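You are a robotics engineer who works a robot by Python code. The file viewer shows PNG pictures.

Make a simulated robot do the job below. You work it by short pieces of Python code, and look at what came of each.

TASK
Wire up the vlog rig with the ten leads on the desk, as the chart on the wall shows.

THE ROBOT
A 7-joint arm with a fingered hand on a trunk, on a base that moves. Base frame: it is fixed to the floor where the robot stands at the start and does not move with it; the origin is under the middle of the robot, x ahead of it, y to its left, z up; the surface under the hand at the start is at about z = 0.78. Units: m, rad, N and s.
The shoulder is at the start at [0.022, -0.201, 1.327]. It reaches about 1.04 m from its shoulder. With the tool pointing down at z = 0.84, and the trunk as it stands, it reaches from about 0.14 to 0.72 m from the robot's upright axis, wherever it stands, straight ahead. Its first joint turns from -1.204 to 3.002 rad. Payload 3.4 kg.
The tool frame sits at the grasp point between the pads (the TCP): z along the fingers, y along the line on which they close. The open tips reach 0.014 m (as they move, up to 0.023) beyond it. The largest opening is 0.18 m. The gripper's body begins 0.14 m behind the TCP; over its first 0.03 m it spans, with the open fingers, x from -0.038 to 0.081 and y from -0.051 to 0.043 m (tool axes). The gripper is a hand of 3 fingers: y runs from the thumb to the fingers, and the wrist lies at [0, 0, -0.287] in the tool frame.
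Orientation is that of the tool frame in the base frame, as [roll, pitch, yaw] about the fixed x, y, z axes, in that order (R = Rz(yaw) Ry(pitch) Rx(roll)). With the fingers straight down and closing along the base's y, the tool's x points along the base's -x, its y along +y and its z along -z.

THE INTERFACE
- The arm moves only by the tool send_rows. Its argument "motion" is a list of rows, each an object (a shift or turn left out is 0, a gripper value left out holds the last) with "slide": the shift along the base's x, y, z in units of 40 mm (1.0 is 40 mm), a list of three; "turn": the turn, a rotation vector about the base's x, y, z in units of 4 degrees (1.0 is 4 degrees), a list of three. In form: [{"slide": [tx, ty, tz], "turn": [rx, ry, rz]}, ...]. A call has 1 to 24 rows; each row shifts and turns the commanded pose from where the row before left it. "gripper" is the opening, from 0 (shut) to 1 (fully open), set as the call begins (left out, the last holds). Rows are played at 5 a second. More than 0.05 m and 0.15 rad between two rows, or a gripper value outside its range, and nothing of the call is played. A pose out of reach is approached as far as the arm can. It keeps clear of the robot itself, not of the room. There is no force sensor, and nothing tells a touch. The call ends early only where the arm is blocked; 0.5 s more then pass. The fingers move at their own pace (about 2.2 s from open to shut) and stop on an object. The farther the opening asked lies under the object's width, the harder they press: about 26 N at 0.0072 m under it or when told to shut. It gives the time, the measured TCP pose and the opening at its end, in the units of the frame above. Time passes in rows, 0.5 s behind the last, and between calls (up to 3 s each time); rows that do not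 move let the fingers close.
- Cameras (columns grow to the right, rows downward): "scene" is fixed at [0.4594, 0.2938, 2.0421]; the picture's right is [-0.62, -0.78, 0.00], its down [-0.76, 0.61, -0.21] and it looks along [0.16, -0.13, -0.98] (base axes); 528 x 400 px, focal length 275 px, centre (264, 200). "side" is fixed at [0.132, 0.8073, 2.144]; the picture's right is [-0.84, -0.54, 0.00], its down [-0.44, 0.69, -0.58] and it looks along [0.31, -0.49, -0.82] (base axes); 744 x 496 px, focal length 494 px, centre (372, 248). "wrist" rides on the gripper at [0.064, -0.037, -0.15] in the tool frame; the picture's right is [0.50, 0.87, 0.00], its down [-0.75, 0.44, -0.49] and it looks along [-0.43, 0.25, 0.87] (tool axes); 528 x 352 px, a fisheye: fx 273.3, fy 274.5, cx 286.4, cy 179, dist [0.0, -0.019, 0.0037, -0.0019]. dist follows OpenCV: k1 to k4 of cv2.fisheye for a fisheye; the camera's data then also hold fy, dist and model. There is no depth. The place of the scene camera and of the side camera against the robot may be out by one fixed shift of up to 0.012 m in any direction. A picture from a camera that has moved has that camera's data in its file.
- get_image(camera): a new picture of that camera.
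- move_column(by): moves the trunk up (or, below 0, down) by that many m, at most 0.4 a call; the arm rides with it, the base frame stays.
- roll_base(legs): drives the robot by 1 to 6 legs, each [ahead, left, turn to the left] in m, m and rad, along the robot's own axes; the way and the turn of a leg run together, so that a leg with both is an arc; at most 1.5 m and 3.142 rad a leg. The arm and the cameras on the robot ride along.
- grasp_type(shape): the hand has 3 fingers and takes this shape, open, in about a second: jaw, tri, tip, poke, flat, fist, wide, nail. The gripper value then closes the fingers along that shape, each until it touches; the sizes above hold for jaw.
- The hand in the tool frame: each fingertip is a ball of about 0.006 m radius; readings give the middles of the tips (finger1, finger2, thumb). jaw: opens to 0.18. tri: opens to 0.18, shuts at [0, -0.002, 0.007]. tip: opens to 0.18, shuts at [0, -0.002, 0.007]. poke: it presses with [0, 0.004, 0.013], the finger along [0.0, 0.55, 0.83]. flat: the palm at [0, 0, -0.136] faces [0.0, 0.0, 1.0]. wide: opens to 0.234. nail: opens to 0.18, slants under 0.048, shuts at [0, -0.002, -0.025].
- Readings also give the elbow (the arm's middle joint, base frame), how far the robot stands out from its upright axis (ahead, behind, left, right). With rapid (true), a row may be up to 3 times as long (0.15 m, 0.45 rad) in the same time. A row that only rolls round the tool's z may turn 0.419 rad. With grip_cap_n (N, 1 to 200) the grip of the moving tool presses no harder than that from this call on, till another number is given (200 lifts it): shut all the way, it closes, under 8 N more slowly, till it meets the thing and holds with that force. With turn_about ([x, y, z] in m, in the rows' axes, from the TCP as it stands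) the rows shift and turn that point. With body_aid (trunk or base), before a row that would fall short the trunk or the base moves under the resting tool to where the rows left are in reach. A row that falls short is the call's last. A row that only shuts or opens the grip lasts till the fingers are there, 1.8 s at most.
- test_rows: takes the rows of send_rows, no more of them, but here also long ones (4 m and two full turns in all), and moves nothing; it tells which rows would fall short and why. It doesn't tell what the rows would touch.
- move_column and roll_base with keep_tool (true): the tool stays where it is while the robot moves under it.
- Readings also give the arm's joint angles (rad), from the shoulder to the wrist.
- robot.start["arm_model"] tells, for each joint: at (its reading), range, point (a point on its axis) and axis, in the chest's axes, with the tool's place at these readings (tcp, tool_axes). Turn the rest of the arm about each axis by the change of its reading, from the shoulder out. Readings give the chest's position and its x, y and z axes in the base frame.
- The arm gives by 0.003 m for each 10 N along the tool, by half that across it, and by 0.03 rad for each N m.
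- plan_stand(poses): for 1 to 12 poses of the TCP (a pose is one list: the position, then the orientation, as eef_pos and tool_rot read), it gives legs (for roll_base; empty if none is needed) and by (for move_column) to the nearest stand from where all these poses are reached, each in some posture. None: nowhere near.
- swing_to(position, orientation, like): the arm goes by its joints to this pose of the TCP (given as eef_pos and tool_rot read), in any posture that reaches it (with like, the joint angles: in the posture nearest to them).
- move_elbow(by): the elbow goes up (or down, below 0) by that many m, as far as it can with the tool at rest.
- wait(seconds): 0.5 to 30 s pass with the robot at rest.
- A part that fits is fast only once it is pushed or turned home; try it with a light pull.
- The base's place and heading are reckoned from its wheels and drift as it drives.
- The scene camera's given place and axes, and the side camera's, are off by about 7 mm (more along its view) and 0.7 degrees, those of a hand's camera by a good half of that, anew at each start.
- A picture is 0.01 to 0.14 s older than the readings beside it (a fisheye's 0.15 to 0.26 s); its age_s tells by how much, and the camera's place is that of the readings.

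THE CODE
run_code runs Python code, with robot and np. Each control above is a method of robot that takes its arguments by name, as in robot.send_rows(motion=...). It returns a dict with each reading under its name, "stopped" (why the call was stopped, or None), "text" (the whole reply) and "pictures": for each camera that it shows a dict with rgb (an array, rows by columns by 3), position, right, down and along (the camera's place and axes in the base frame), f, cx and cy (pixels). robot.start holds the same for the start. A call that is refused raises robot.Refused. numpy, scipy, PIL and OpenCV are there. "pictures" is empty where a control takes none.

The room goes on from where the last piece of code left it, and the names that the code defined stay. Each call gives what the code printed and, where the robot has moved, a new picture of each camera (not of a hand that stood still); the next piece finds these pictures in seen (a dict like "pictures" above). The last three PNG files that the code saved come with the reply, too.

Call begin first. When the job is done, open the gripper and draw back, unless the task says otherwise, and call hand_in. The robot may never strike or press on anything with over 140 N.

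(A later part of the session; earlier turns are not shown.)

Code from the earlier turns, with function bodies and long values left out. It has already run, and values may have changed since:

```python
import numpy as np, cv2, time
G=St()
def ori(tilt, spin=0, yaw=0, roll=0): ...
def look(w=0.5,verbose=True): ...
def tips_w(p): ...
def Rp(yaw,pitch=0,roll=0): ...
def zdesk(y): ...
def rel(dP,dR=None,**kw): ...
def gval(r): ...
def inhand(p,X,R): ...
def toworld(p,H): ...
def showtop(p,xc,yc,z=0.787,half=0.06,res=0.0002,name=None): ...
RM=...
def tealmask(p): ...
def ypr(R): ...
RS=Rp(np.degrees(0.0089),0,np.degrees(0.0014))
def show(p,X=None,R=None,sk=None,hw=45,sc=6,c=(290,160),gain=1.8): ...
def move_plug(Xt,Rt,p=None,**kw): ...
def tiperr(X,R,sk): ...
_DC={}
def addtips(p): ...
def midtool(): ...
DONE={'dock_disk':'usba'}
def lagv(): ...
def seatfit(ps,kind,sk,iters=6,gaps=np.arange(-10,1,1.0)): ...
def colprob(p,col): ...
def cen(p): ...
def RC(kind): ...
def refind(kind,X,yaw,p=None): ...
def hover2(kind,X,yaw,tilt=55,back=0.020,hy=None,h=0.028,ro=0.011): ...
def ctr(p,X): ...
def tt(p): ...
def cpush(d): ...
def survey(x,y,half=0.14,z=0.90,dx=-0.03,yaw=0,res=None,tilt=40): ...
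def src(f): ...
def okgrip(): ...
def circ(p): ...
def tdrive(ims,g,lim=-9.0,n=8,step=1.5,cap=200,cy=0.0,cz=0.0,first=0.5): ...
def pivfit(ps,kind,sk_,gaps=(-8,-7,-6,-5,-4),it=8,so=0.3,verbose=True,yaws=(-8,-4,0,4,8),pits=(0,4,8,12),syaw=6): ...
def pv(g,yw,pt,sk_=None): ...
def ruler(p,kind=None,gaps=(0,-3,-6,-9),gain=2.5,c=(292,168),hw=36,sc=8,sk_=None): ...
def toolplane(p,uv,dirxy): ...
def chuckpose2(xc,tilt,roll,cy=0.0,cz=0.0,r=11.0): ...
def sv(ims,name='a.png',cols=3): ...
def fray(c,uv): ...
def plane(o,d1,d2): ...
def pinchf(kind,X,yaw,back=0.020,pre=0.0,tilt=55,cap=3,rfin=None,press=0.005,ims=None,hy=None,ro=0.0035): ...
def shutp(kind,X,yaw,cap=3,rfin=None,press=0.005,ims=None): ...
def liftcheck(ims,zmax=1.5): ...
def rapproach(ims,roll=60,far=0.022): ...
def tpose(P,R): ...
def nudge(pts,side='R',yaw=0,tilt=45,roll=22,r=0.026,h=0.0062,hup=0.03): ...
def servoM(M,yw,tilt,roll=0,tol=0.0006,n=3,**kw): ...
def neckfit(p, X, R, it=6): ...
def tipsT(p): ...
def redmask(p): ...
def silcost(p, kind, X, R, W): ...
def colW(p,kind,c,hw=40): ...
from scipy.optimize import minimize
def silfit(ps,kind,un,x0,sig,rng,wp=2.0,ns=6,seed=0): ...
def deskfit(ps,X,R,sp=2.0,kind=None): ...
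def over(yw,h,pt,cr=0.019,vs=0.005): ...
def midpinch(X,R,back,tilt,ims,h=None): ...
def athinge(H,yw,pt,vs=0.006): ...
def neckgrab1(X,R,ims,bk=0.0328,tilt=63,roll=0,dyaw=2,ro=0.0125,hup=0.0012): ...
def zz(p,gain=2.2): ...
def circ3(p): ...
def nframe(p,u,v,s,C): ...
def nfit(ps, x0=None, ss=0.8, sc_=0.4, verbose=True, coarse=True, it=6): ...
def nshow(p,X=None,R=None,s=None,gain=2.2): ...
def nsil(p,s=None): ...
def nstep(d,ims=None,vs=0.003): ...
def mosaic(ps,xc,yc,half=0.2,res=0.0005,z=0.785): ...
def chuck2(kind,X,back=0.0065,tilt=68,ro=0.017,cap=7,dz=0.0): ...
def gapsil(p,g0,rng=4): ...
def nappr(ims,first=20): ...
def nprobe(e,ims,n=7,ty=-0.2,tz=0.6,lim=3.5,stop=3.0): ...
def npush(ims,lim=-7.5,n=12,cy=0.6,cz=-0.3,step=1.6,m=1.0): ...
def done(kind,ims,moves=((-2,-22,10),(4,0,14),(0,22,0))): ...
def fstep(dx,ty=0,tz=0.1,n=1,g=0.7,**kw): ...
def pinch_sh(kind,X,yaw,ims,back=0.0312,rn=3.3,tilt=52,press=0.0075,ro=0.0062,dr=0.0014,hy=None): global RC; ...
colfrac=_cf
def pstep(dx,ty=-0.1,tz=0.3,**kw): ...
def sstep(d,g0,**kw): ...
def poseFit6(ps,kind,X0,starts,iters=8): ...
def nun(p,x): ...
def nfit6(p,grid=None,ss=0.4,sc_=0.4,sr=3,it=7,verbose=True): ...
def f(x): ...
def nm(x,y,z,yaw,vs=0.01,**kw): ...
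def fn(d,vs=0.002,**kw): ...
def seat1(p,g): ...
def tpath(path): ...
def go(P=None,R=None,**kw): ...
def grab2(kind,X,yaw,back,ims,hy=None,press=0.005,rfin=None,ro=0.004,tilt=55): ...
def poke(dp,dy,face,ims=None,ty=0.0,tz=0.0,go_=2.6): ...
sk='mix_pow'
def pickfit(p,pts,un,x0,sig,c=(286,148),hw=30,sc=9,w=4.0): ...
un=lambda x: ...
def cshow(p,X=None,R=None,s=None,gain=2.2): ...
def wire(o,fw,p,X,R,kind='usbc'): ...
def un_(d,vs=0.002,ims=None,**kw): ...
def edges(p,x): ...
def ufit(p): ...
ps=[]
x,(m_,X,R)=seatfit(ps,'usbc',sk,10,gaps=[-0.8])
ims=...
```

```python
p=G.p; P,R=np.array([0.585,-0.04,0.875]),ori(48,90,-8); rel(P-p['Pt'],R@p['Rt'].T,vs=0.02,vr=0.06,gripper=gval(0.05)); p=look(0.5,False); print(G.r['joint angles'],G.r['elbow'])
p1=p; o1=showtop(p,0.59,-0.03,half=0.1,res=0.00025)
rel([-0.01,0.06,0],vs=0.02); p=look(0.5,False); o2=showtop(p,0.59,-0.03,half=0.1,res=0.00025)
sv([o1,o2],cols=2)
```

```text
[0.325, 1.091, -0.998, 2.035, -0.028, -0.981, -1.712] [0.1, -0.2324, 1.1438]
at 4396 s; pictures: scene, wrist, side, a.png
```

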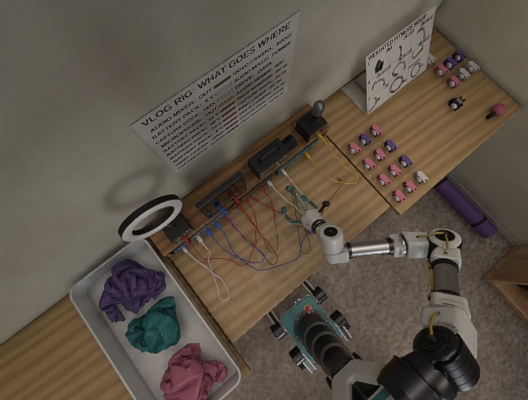

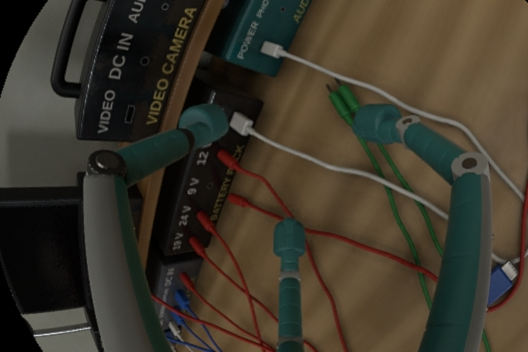

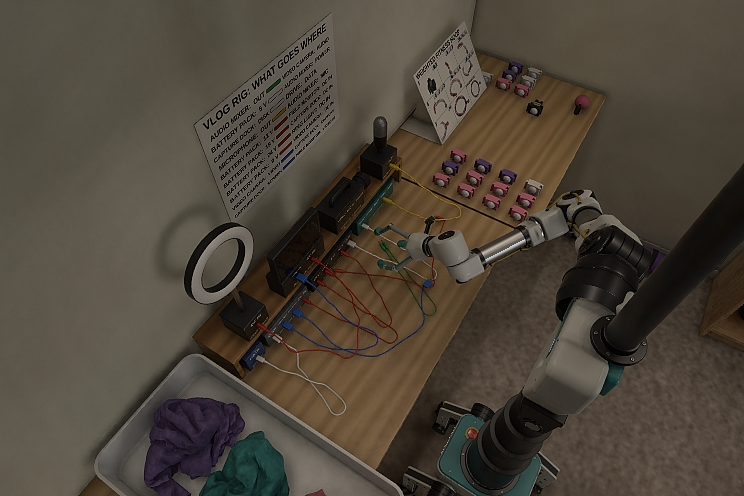

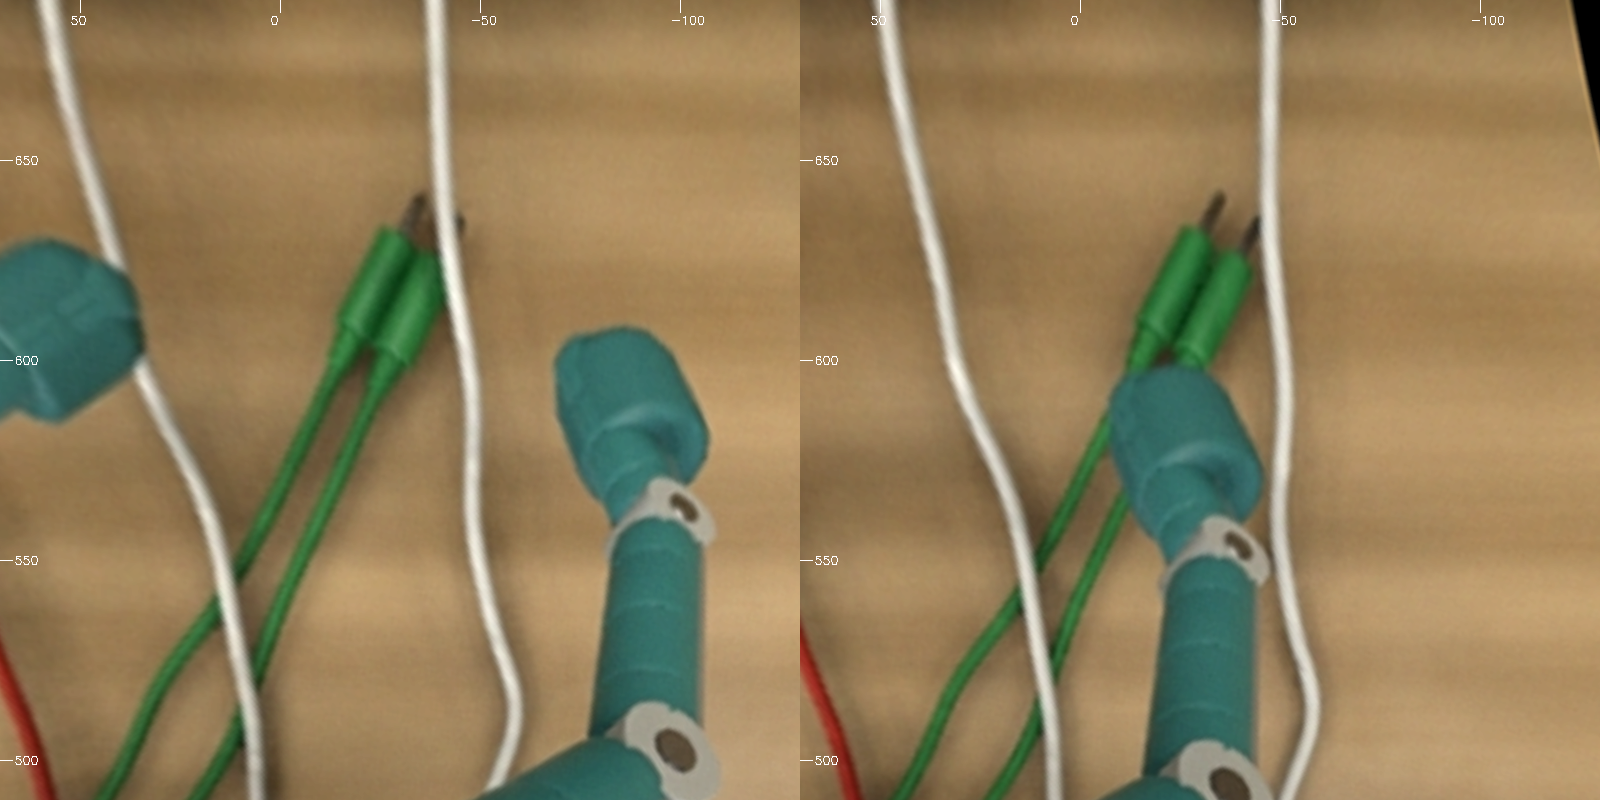

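```python
G.kind='aux'; sk='mix_out'
p=G.p; rel([0,-0.03,-0.02],vs=0.015); look(0.5,False)
p=nudge([(0.592,-0.0170),(0.600,-0.0145),(0.611,-0.0115),(0.618,-0.004)],side='R',yaw=-10,tilt=42,roll=28,r=0.03,hup=0.04)
print(G.r['joint angles'])
P,R=np.array([0.585,-0.025,0.86]),ori(48,90,-12); rel(P-p['Pt'],R@p['Rt'].T,vs=0.02,vr=0.06,gripper=gval(0.045)); p=look(0.5,False)
sv(showtop(p,0.60,-0.015,half=0.07,res=0.0002))
```

```text
tip over [592.3 -16.7 813.6] other [601.2  28.9 838.6]
down [591.7 -15.2 790.4]
down [592.7 -14.8 789.5]
down [592.4 -16.7 789.6]
at [594.8 -16.7 789.1]
at [610.2 -16.6 789.1]
at [622.   -6.4 789.4]
[0.379, 1.021, -0.988, 1.824, 0.22, -0.532, -1.571]
at 4419 s; pictures: scene, wrist, side, a.png
```

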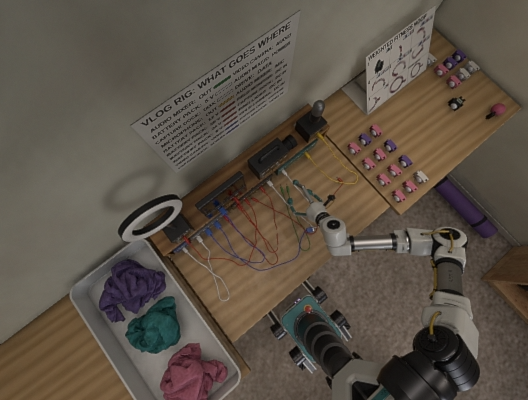

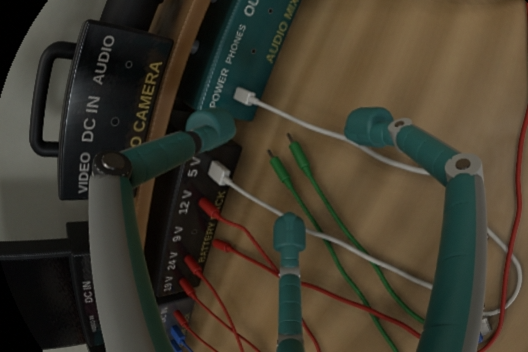

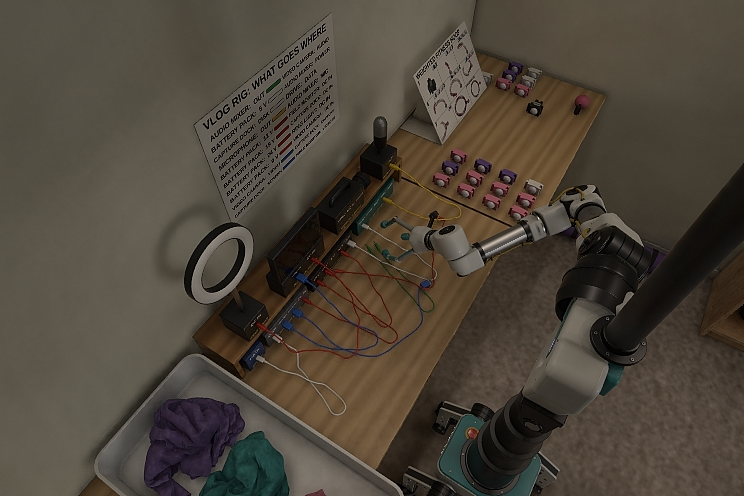

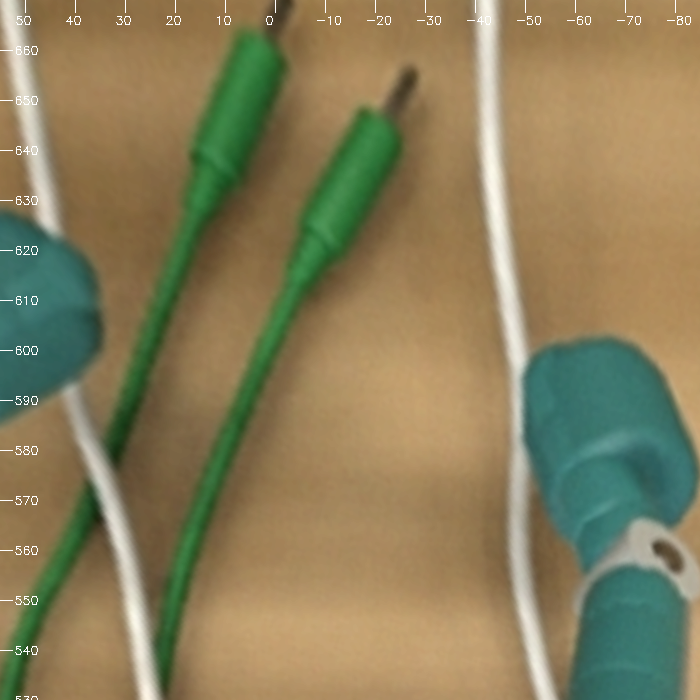

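```python
ims=[]
try:
    XG2,yG2=hover2('aux',np.array([0.644,-0.021,0.786]),-27,back=0.0205,hy=-24,ro=0.007)
    st,p,X,R=grab2('aux',XG2,yG2,0.0205,ims,hy=yG2+3,press=0.006,ro=0.0035)
finally: sv(ims[-6:])
```

```text
found [644.6 -20.8 785.8] -29.1 cost 0.11 nlm 28
down [[-22.0, -12.5, 4.1], [-21.4, 12.9, 2.9], [-9.1, 0.3, 21.4]]
shut 0.0104 [[-20.4, -9.5, 0.4], [-20.6, 9.8, 1.9], [-15.1, 1.5, 9.5]] [-0.56 -0.62  0.  ] 0.6 lag [-0.9 -0.3  0.1]
h 12.1 [-27.6   5.2   0. ] [[-17.6, -8.8, -2.3], [-19.2, 9.6, -1.0], [-12.6, 2.3, 7.2]] [[10.4, 3.9, 7.2], [-8.1, 3.4, 5.5], [-0.6, -6.9, 6.1]] 0.0103 STEADY col 1.0
at 4434 s; pictures: scene, wrist, side, a.png
```

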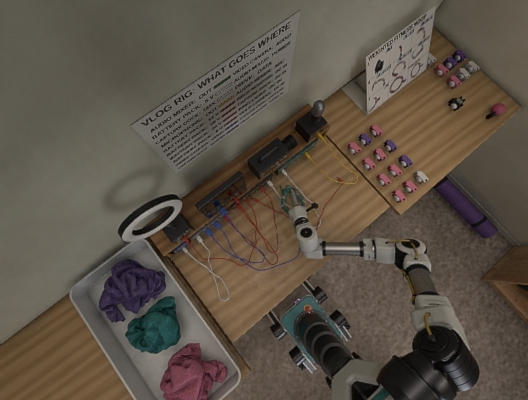

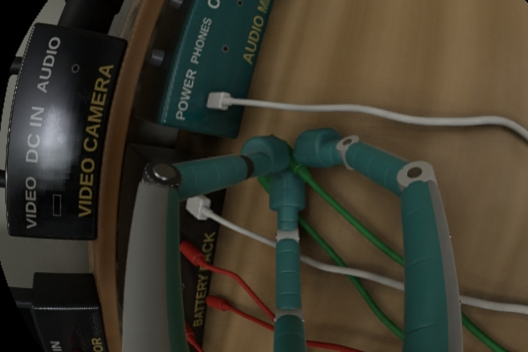

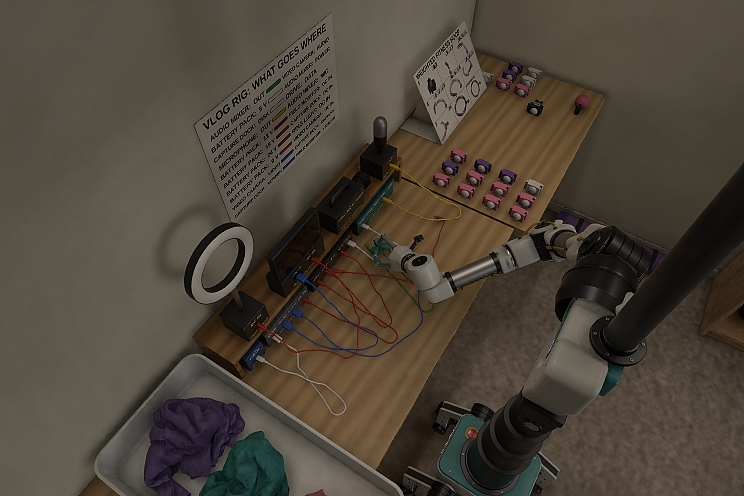

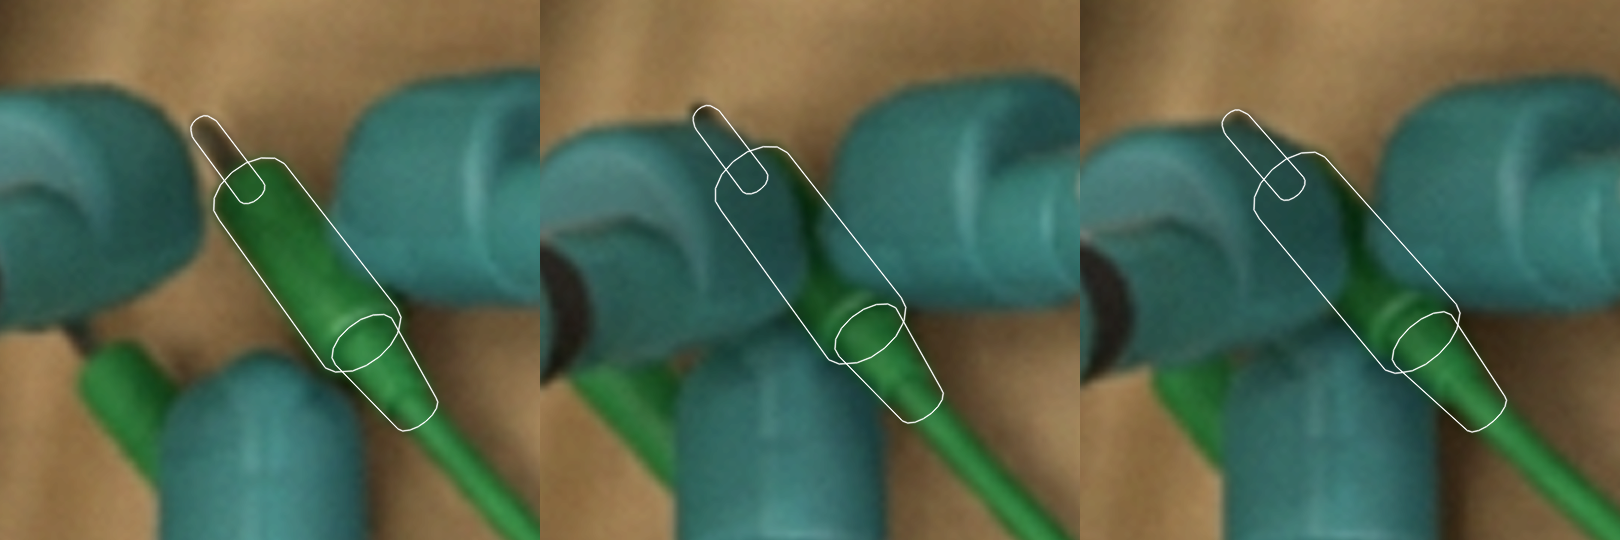

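```python
ims=[]; H0=G.H
def blind(path,ims,vs=0.012):
    for q in path:
        move_plug(np.array(q[:3]),Rp(q[3]),vs=vs,vr=0.05); p=look(0.5,False); X,R=toworld(p,G.H); f=colfrac(p,X,R); ims.append(show(p,X,R,gain=2.2)); print(np.round(X*1e3),tt(p),G.r['width'],'col %.2f'%f)
        if f<0.4: return None
    return p,X,R
try:
    r=blind([(0.632,-0.018,0.803,-28),(0.628,-0.022,0.826,-28),(0.64,-0.075,0.826,-28),(0.655,-0.122,0.822,-26),(0.658,-0.128,0.795,-24)],ims)
    print(G.r['joint angles'])
finally: sv(ims[-6:])
```

```text
[633. -16. 803.] [[10.4, 3.9, 7.2], [-8.1, 3.4, 5.5], [-0.6, -6.9, 6.1]] 0.0103 col 1.00
[628. -21. 826.] [[10.4, 3.9, 7.2], [-8.1, 3.4, 5.5], [-0.6, -6.9, 6.1]] 0.0103 col 1.00
[638. -77. 827.] [[10.4, 3.9, 7.2], [-8.1, 3.4, 5.5], [-0.6, -6.9, 6.1]] 0.0103 col 1.00
[ 656. -123.  822.] [[10.4, 3.9, 7.2], [-8.1, 3.4, 5.5], [-0.6, -6.9, 6.1]] 0.0103 col 1.00
[ 659. -128.  796.] [[10.4, 3.9, 7.2], [-8.1, 3.4, 5.5], [-0.6, -6.9, 6.1]] 0.0103 col 1.00
[0.368, 0.904, -0.986, 1.649, -0.122, -0.948, -1.576]
at 4443 s; pictures: scene, wrist, side, a.png
```

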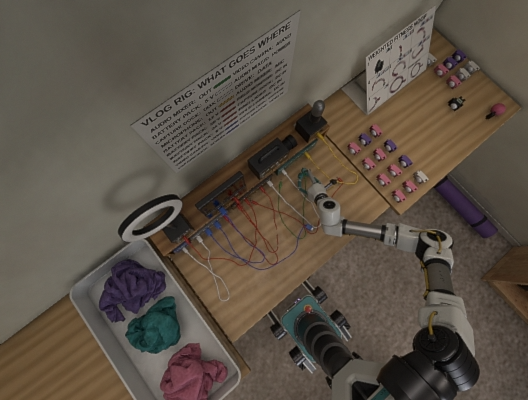

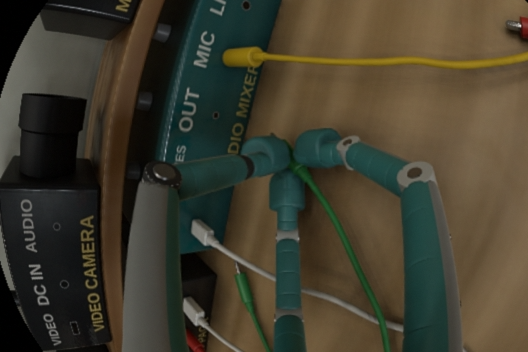

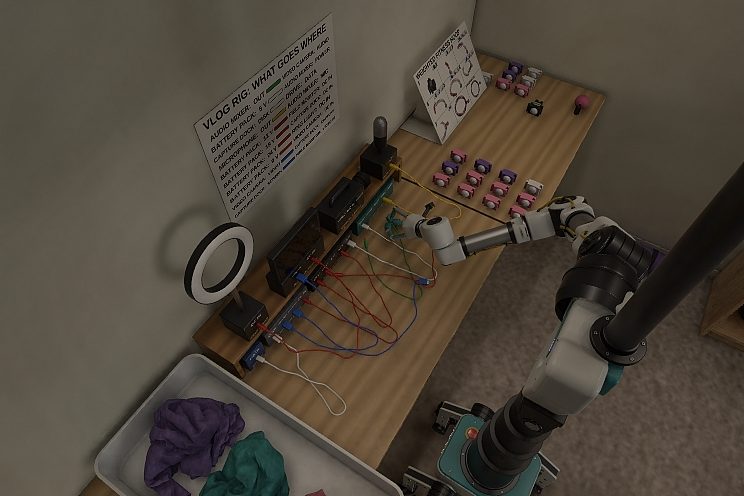

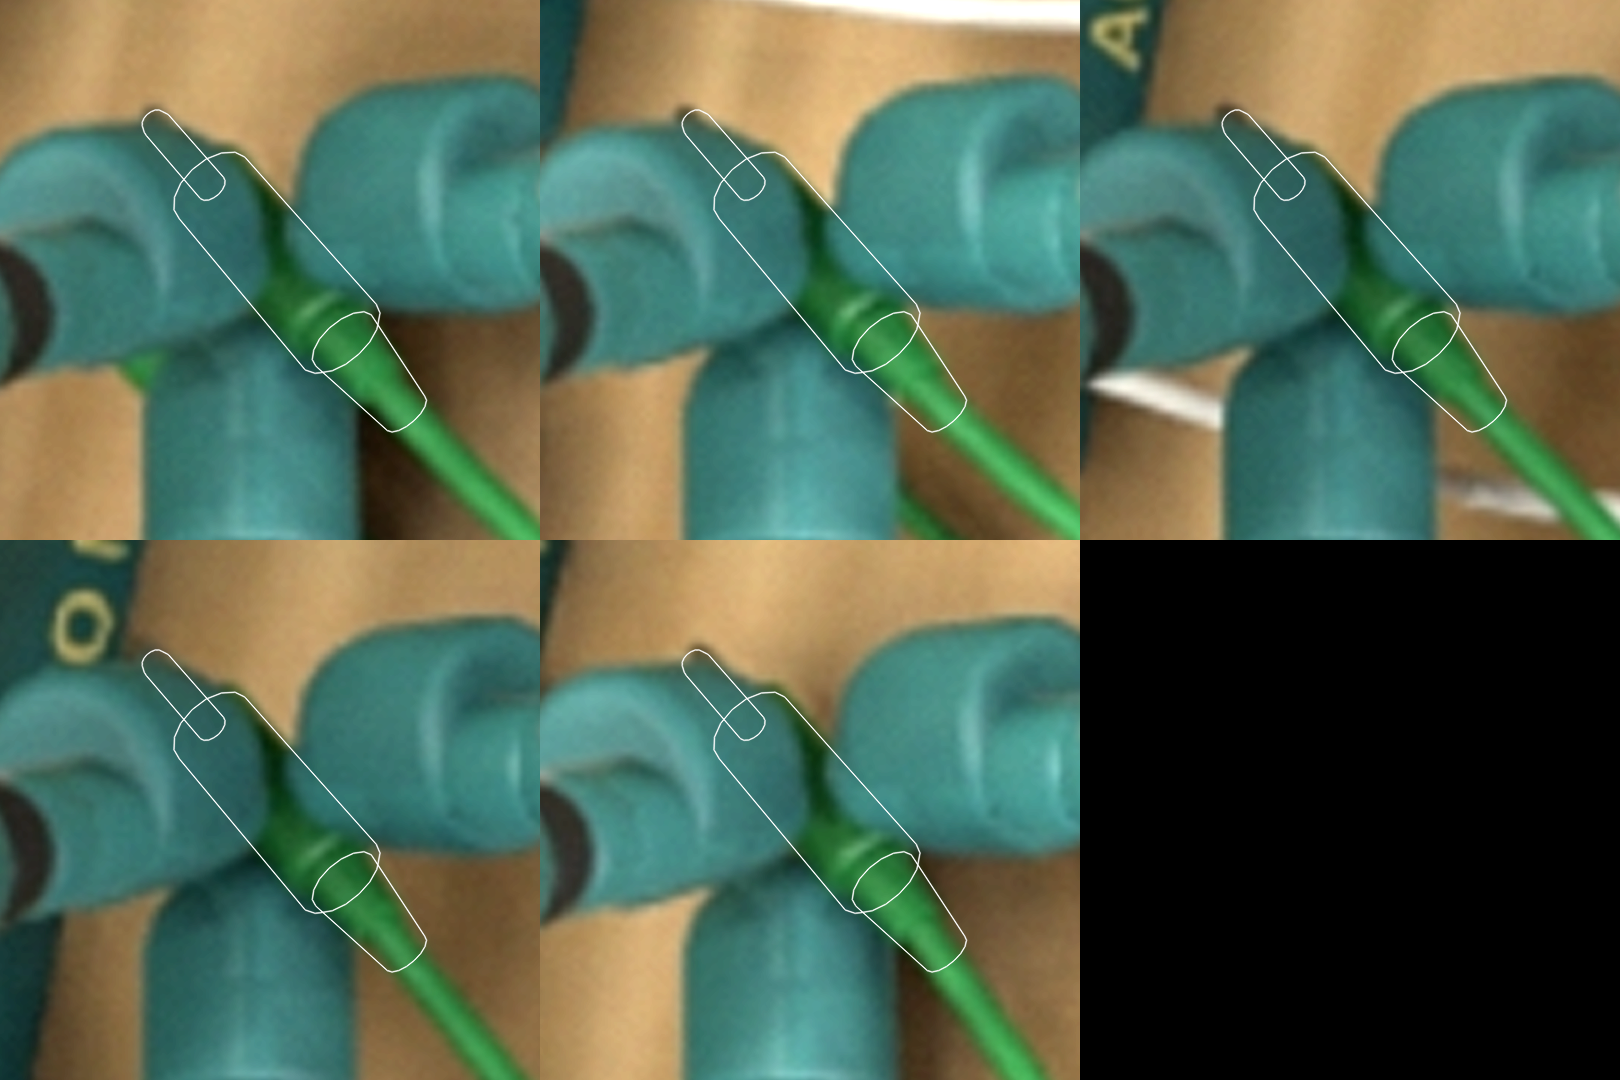

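```python
ims=[]
try:
    r=blind([(0.676,-0.139,0.793,-12),(0.676,-0.138,0.7872,-6)],ims,vs=0.006)
    rel([0,0,0],gripper=gval(RC('aux')+0.004),hold=3,grip_cap_n=3); rel([0,0,0.018],vs=0.008,grip_cap_n=200,gripper=gval(RC('aux')+0.007)); p=look(0.5,False)
    XG2,yG2=refind('aux',np.array([0.676,-0.138,0.786]),-10); ims.append(show(p,XG2,Rp(yG2),hw=67,sc=4))
finally: sv(ims[-6:])
```

```text
[ 677. -138.  793.] [[10.4, 3.9, 7.2], [-8.1, 3.4, 5.5], [-0.6, -6.9, 6.1]] 0.0103 col 1.00
[ 674. -138.  787.] [[10.3, 2.9, 6.4], [-9.1, 2.2, 6.5], [-0.6, -6.9, 6.1]] 0.0102 col 0.88
found [ 676.5 -146.7  785.6] -34.6 cost 0.23 nlm 17
at 4451 s; pictures: scene, wrist, side, a.png
```

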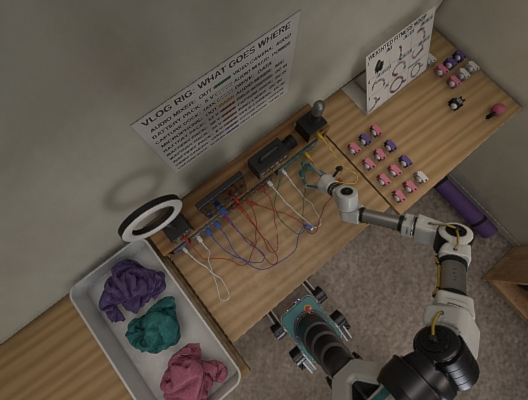

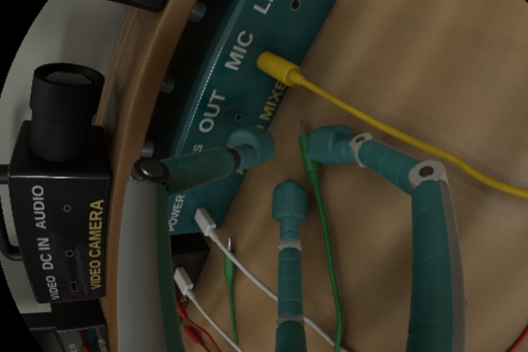

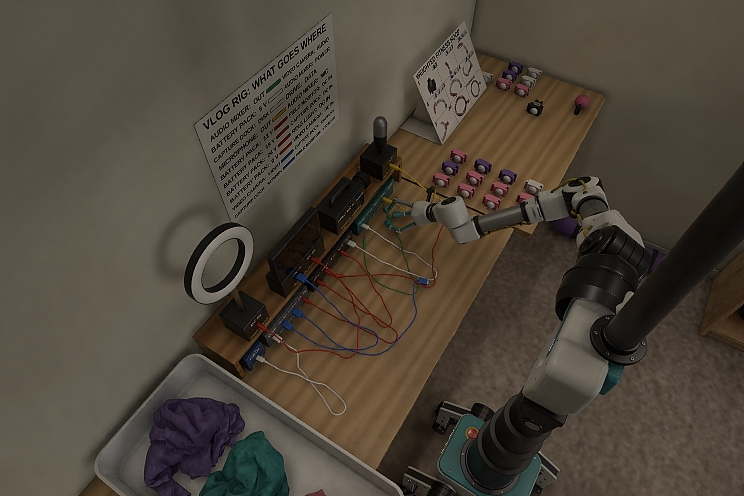

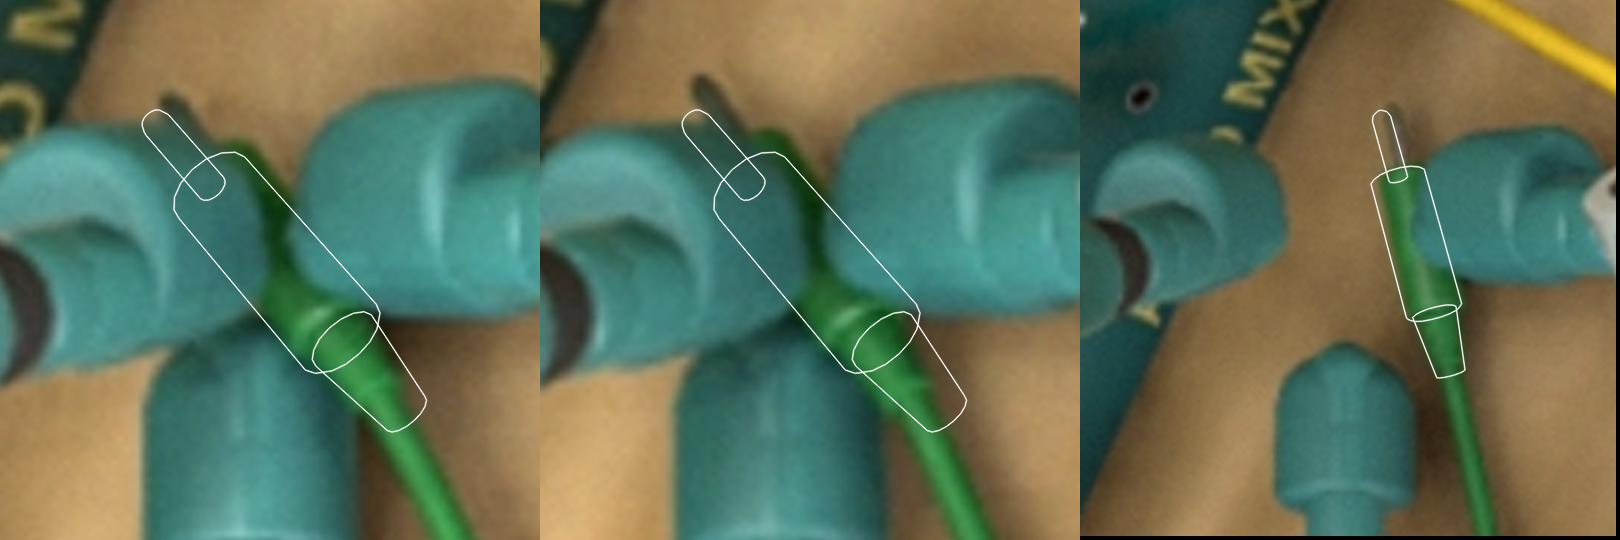

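```python
ims=[]
try:
    XG2,yG2=hover2('aux',XG2,yG2,back=0.022,hy=-30,ro=0.007)
    st,p,X,R=grab2('aux',XG2,yG2,0.0218,ims,hy=yG2+5,press=0.006,ro=0.0035)
finally: sv(ims[-6:])
```

```text
found [ 674.9 -148.1  785.6] -38.2 cost 0.12 nlm 16
down [[-21.6, -11.2, 4.0], [-23.7, 12.9, 3.3], [-10.9, 1.3, 20.1]]
shut 0.0079 [[-20.5, -9.2, 1.4], [-21.9, 10.6, 0.6], [-13.6, 1.7, 13.6]] [0.54 0.79 0.  ] 1.1 lag [ 0.8 -0.   2.4]
h 10.2 [-38.7   4.    0. ] [[-18.6, -8.8, -1.0], [-20.8, 10.5, 0.3], [-11.5, 1.8, 11.9]] [[9.4, 5.6, 7.8], [-10.0, 4.7, 6.7], [-0.5, -9.6, 7.0]] 0.0085 JITTER col 0.9583333333333334
at 4464 s; pictures: scene, wrist, side, a.png
```

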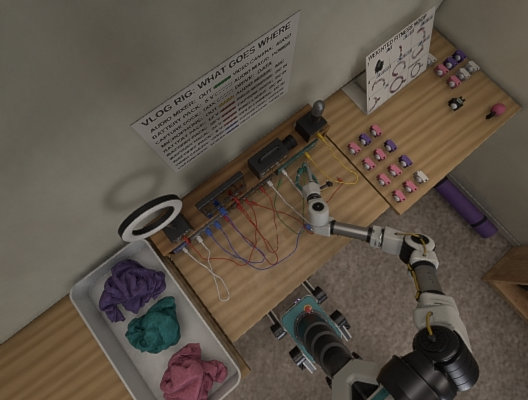

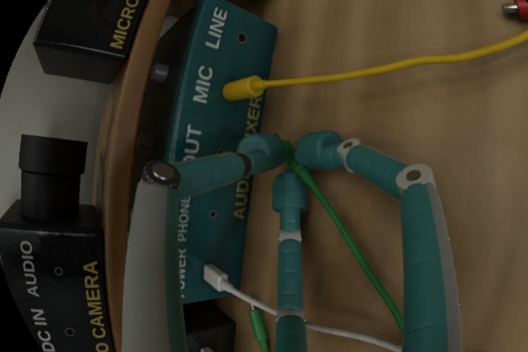

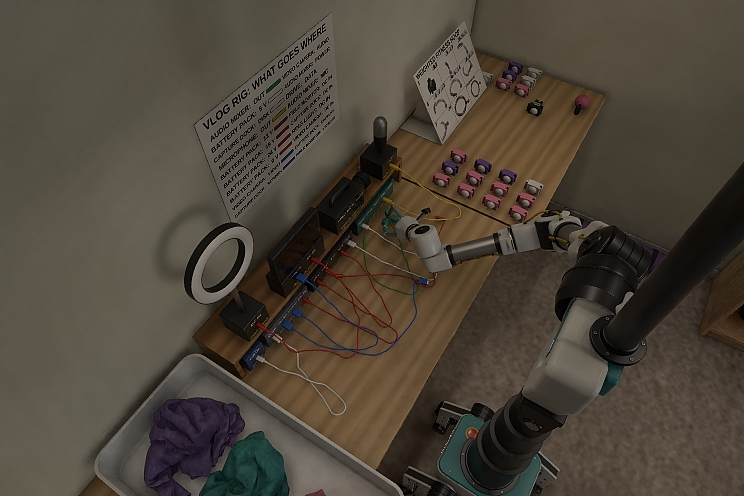

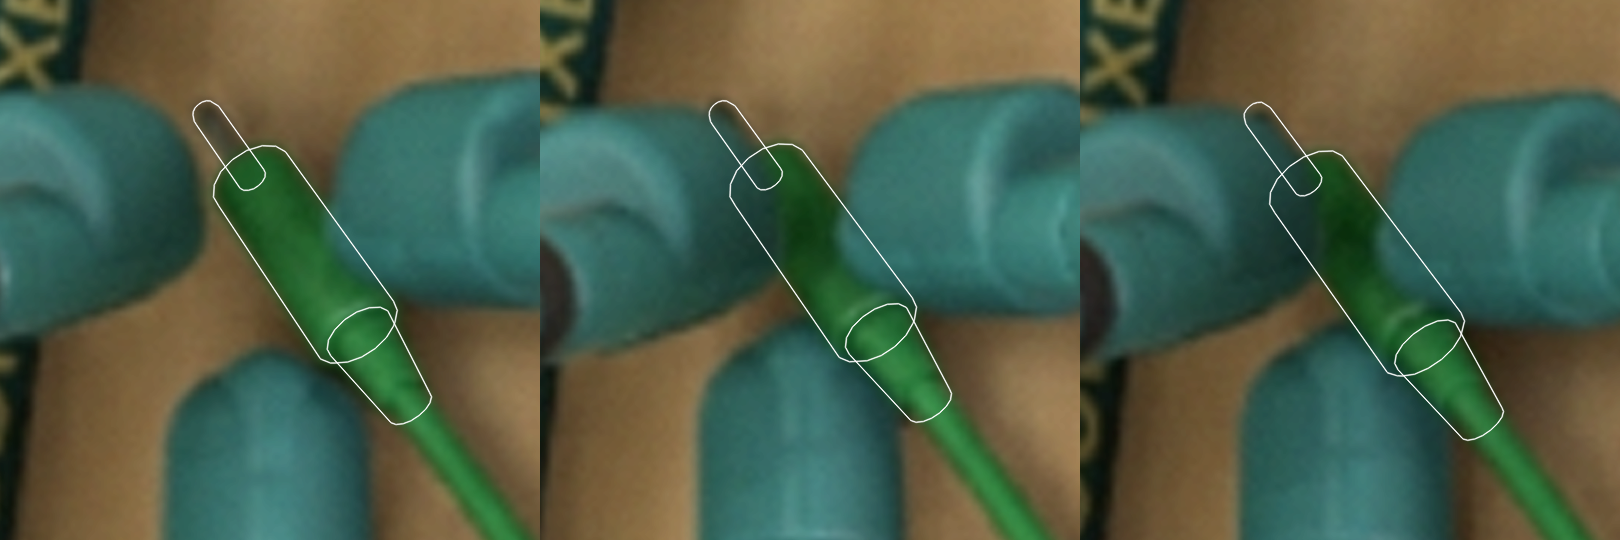

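```python
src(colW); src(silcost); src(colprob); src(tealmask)
p=G.p; W=colW(p,'aux',np.array([295.,160.]))
print(type(W), getattr(W,'shape',None))
S=colprob(p,'green'); v=np.clip((S[115:205,245:335]+1)/2,0,1); im=cv2.resize((np.dstack([v]*3)*255).astype(np.uint8),None,fx=6,fy=6,interpolation=cv2.INTER_CUBIC)
T=tealmask(p)[115:205,245:335]; im2=cv2.resize((np.dstack([T>0]*3)*255).astype(np.uint8),None,fx=6,fy=6,interpolation=cv2.INTER_NEAREST)
sv([show(p,gain=2.6),im,im2])
```

```text
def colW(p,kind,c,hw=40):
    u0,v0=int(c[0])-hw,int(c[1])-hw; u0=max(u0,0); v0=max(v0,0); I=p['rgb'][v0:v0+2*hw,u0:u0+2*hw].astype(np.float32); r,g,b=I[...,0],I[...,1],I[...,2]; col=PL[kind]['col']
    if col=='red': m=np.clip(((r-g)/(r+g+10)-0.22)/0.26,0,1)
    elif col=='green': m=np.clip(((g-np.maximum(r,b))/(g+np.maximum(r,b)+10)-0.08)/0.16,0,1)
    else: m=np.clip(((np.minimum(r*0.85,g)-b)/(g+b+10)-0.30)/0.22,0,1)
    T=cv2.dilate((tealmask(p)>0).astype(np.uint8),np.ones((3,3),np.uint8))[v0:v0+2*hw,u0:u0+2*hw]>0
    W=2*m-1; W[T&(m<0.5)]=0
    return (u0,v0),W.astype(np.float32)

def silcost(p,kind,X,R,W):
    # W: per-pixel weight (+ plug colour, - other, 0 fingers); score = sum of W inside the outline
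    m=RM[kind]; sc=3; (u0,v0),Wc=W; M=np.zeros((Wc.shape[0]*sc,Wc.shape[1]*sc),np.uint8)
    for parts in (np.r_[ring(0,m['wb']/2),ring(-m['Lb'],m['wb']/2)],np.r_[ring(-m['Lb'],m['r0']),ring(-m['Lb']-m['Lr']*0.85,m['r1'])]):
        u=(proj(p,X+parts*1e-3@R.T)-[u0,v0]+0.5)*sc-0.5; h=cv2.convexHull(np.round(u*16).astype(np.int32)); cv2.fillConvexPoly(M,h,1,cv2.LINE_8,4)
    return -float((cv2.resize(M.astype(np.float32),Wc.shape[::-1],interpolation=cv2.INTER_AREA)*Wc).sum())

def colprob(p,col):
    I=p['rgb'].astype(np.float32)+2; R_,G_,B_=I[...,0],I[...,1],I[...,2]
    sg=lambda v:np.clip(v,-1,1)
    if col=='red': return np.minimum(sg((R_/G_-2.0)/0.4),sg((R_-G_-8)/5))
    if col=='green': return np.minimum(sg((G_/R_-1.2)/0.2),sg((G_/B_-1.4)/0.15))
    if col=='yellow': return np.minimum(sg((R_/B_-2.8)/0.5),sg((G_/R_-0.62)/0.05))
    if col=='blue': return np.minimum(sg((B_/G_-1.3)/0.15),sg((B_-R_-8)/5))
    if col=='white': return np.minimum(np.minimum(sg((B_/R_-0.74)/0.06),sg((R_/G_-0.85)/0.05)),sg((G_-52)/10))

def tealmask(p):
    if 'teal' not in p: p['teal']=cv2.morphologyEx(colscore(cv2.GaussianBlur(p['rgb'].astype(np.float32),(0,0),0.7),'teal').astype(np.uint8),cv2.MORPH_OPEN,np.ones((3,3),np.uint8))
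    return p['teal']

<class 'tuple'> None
at 4464 s; pictures: a.png
```

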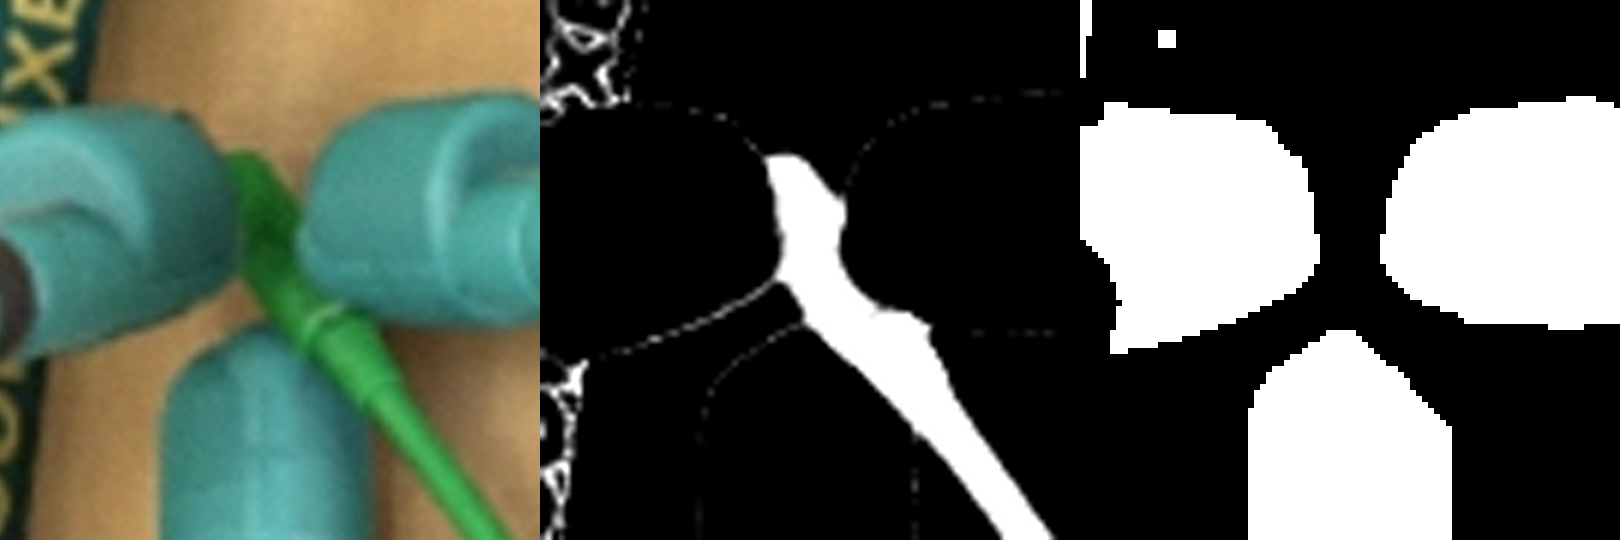

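```python
RM['aux'].update(Lr=8.4,r1=2.7); _DC.pop('aux',None)
def gW(p,kind):
    (u0,v0),W=colW(p,kind,np.array([294.,160.]),hw=36); W=W.copy(); T=tealmask(p)[v0:v0+72,u0:u0+72]>0
    n,lab=cv2.connectedComponents(T.astype(np.uint8)); k=lab[185-v0,286-u0]
    if k>0:
        m=cv2.dilate((lab==k).astype(np.uint8),np.ones((3,3),np.uint8))>0; m[:169-v0]=False; W[m&(W==0)]=-1
    return (u0,v0),W
def gtrack(p,sz=0.5,verbose=True,ang=8):
    kind=G.kind; W=gW(p,kind); addtips(p); mid=p['Pt']+p['Rt']@midtool(); X0,R0_=toworld(p,G.H); a=ypr(R0_); b0=-(R0_.T@(mid-X0))[0]*1e3
    def un(x): R=Rp(x[1],x[2]); return mid+R@np.array([x[0],-x[3],-x[4]])*1e-3,R
    xp=np.array([b0,a[0],a[1],G.ty,G.tz]); sig=np.array([3,ang,ang,0.3,sz])
    def f(x): return silcost(p,kind,*un(x),W)+1.0*(((x-xp)/sig)**2).sum()
    best=None
    for d in ((0,0,0),(1.5,0,0),(-1.5,0,0),(0,3,-3),(0,-3,3)):
        x0=xp+np.r_[d,0,0]; r=minimize(f,x0,method='Nelder-Mead',options=dict(initial_simplex=np.r_[[x0],x0+np.diag([1,2,2,0.3,0.4])],xatol=0.03,fatol=0.03,maxfev=400))
        if best is None or r.fun<best.fun: best=r
    X,R=un(best.x); G.H=inhand(p,X,R); G.cost=best.fun; G.xg=best.x
    if verbose: print('g',np.round(best.x,1),'c %.0f'%best.fun,'rel',np.round(ypr((p['Rt']@ori(55,90,0).T).T@R)[:2],1),'tip',np.round(tiperr(X,R,sk),1),tt(p),G.r['width'])
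    return X,R
G.ty=0.7; G.tz=1.0; G.ft=[[],[],[]]; X,R=gtrack(p); X,R=gtrack(p); sv([show(p,X,R,gain=2.6,hw=36,sc=8,c=(292,160))])
```

```text
g [ 18.8 -38.9   5.9   0.8   1.2] c -438 rel [-5.7  5.7] tip [-30.  -18.  -22.6] [[9.4, 5.6, 7.8], [-10.0, 4.7, 6.7], [-0.5, -9.6, 7.0]] 0.0085
g [ 18.4 -40.3   9.    0.8   1.2] c -439 rel [-7.1  8.8] tip [-31.  -18.2 -21. ] [[9.4, 5.6, 7.8], [-10.0, 4.7, 6.7], [-0.5, -9.6, 7.0]] 0.0085
at 4464 s; pictures: a.png
```

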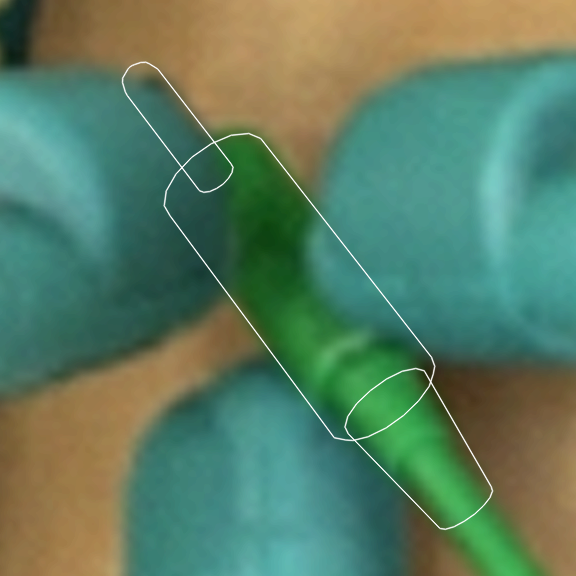

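```python
ims=[]; p=G.p; mid=tips_w(p)[:2].mean(0); R=p['Rt']@ori(55,90,0).T@Rp(-4,0); X=mid+R@np.array([20.8,-0.7,-1.0])*1e-3; G.H=inhand(p,X,R); ims.append(show(p,X,R,gain=2.6,hw=36,sc=7,c=(292,160)))
hz=zdesk(-0.137)+0.005
for q in [(0.680,-0.142,hz+0.003,-20),(0.688,-0.1375,hz+0.002,2),(0.690,-0.1372,hz-0.0008,5)]:
    move_plug(np.array(q[:3]),Rp(q[3]),vs=0.006,vr=0.06); p=look(0.5,False); X,R=toworld(p,G.H); print(np.round(X*1e3,1),tt(p),G.r['width'],np.round((tips_w(p)[:,2]-zdesk(-0.137))*1e3,1)); ims.append(show(p,X,R,gain=2.6,hw=36,sc=7,c=(292,160)))
sv(ims,cols=2); pref=p
```

```text
[ 679.2 -141.4  788.3] [[8.8, 4.9, 7.2], [-9.3, 4.7, 7.3], [-0.5, -9.6, 7.0]] 0.0086 [ 8.6  8.7 20.6]
[ 687.3 -138.   789.1] [[8.8, 4.9, 7.2], [-9.3, 4.7, 7.3], [-0.5, -9.6, 7.0]] 0.008 [ 9.3  9.4 21.3]
[ 690.1 -136.8  785.8] [[9.0, 4.1, 6.6], [-7.7, 4.0, 6.2], [-0.5, -9.6, 7.0]] 0.0075 [ 6.9  7.3 18. ]
at 4470 s; pictures: scene, wrist, side, a.png
```

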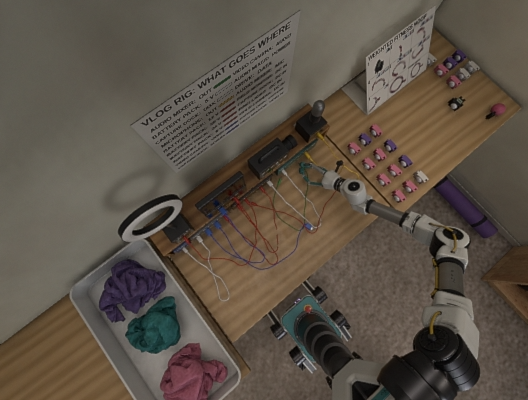

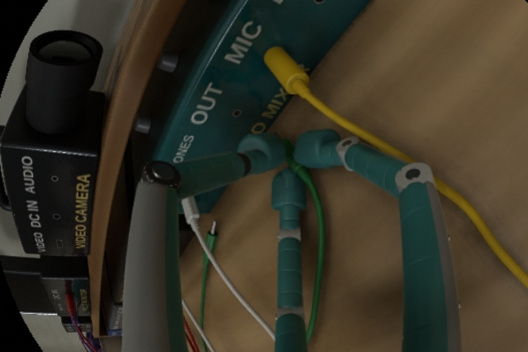

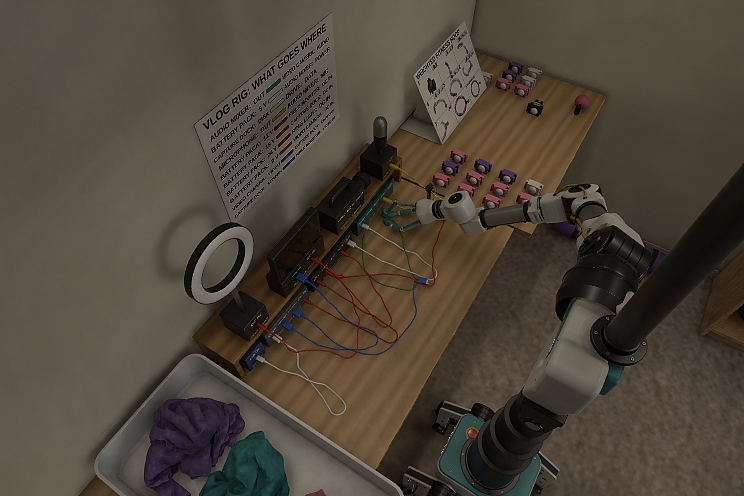

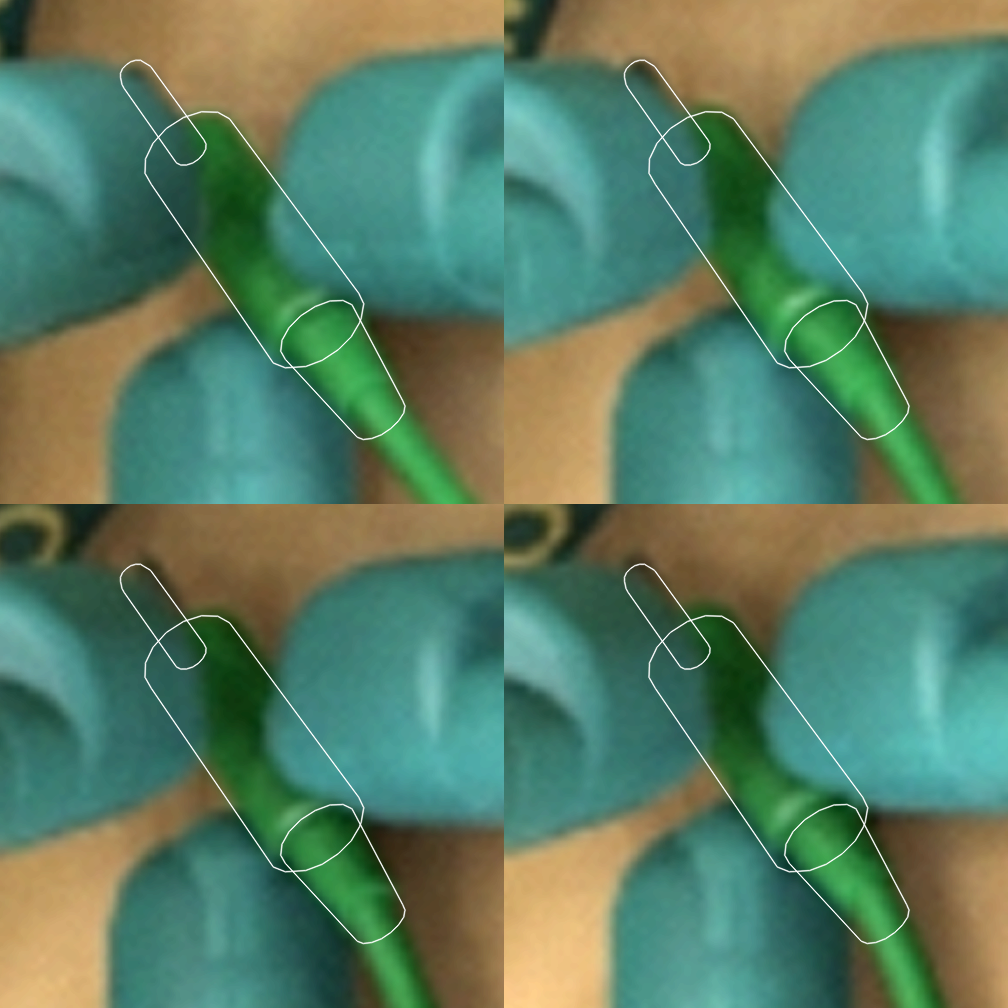

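```python
from PIL import Image
p=look(0.5,True); X,R=toworld(p,G.H); print(X,ypr(R),tt(p),G.r['width'],G.r['joint angles'])
Image.fromarray(np.hstack([show(p,X,R,sk,gain=2.2),show(pref,*toworld(pref,G.H),sk,gain=2.2)])).save('a.png')
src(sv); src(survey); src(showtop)
```

```text
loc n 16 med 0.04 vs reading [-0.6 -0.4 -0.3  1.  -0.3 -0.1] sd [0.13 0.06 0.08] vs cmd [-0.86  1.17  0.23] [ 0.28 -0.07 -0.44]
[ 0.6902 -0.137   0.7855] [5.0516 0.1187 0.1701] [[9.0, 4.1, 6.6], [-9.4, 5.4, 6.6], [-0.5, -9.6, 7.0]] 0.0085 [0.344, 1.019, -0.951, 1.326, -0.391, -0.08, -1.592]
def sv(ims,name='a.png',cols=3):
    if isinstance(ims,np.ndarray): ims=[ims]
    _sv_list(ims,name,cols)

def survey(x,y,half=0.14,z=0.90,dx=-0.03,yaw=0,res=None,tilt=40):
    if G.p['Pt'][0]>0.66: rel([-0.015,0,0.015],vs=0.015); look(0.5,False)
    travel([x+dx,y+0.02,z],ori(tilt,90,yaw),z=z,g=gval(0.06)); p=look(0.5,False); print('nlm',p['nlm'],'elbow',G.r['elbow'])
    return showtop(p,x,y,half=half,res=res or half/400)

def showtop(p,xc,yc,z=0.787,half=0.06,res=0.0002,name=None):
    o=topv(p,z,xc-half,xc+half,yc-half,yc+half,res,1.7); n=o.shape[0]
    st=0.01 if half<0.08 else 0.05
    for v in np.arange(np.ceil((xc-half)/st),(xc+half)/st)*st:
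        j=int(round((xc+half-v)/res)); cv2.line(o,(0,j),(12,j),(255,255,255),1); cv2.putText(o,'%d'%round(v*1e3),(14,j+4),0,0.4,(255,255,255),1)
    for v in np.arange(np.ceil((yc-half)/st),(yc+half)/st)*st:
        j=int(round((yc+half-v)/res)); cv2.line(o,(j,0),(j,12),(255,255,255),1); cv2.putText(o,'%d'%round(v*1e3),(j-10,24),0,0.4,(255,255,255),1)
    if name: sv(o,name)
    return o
at 4471 s; pictures: scene, wrist, side, a.png
```

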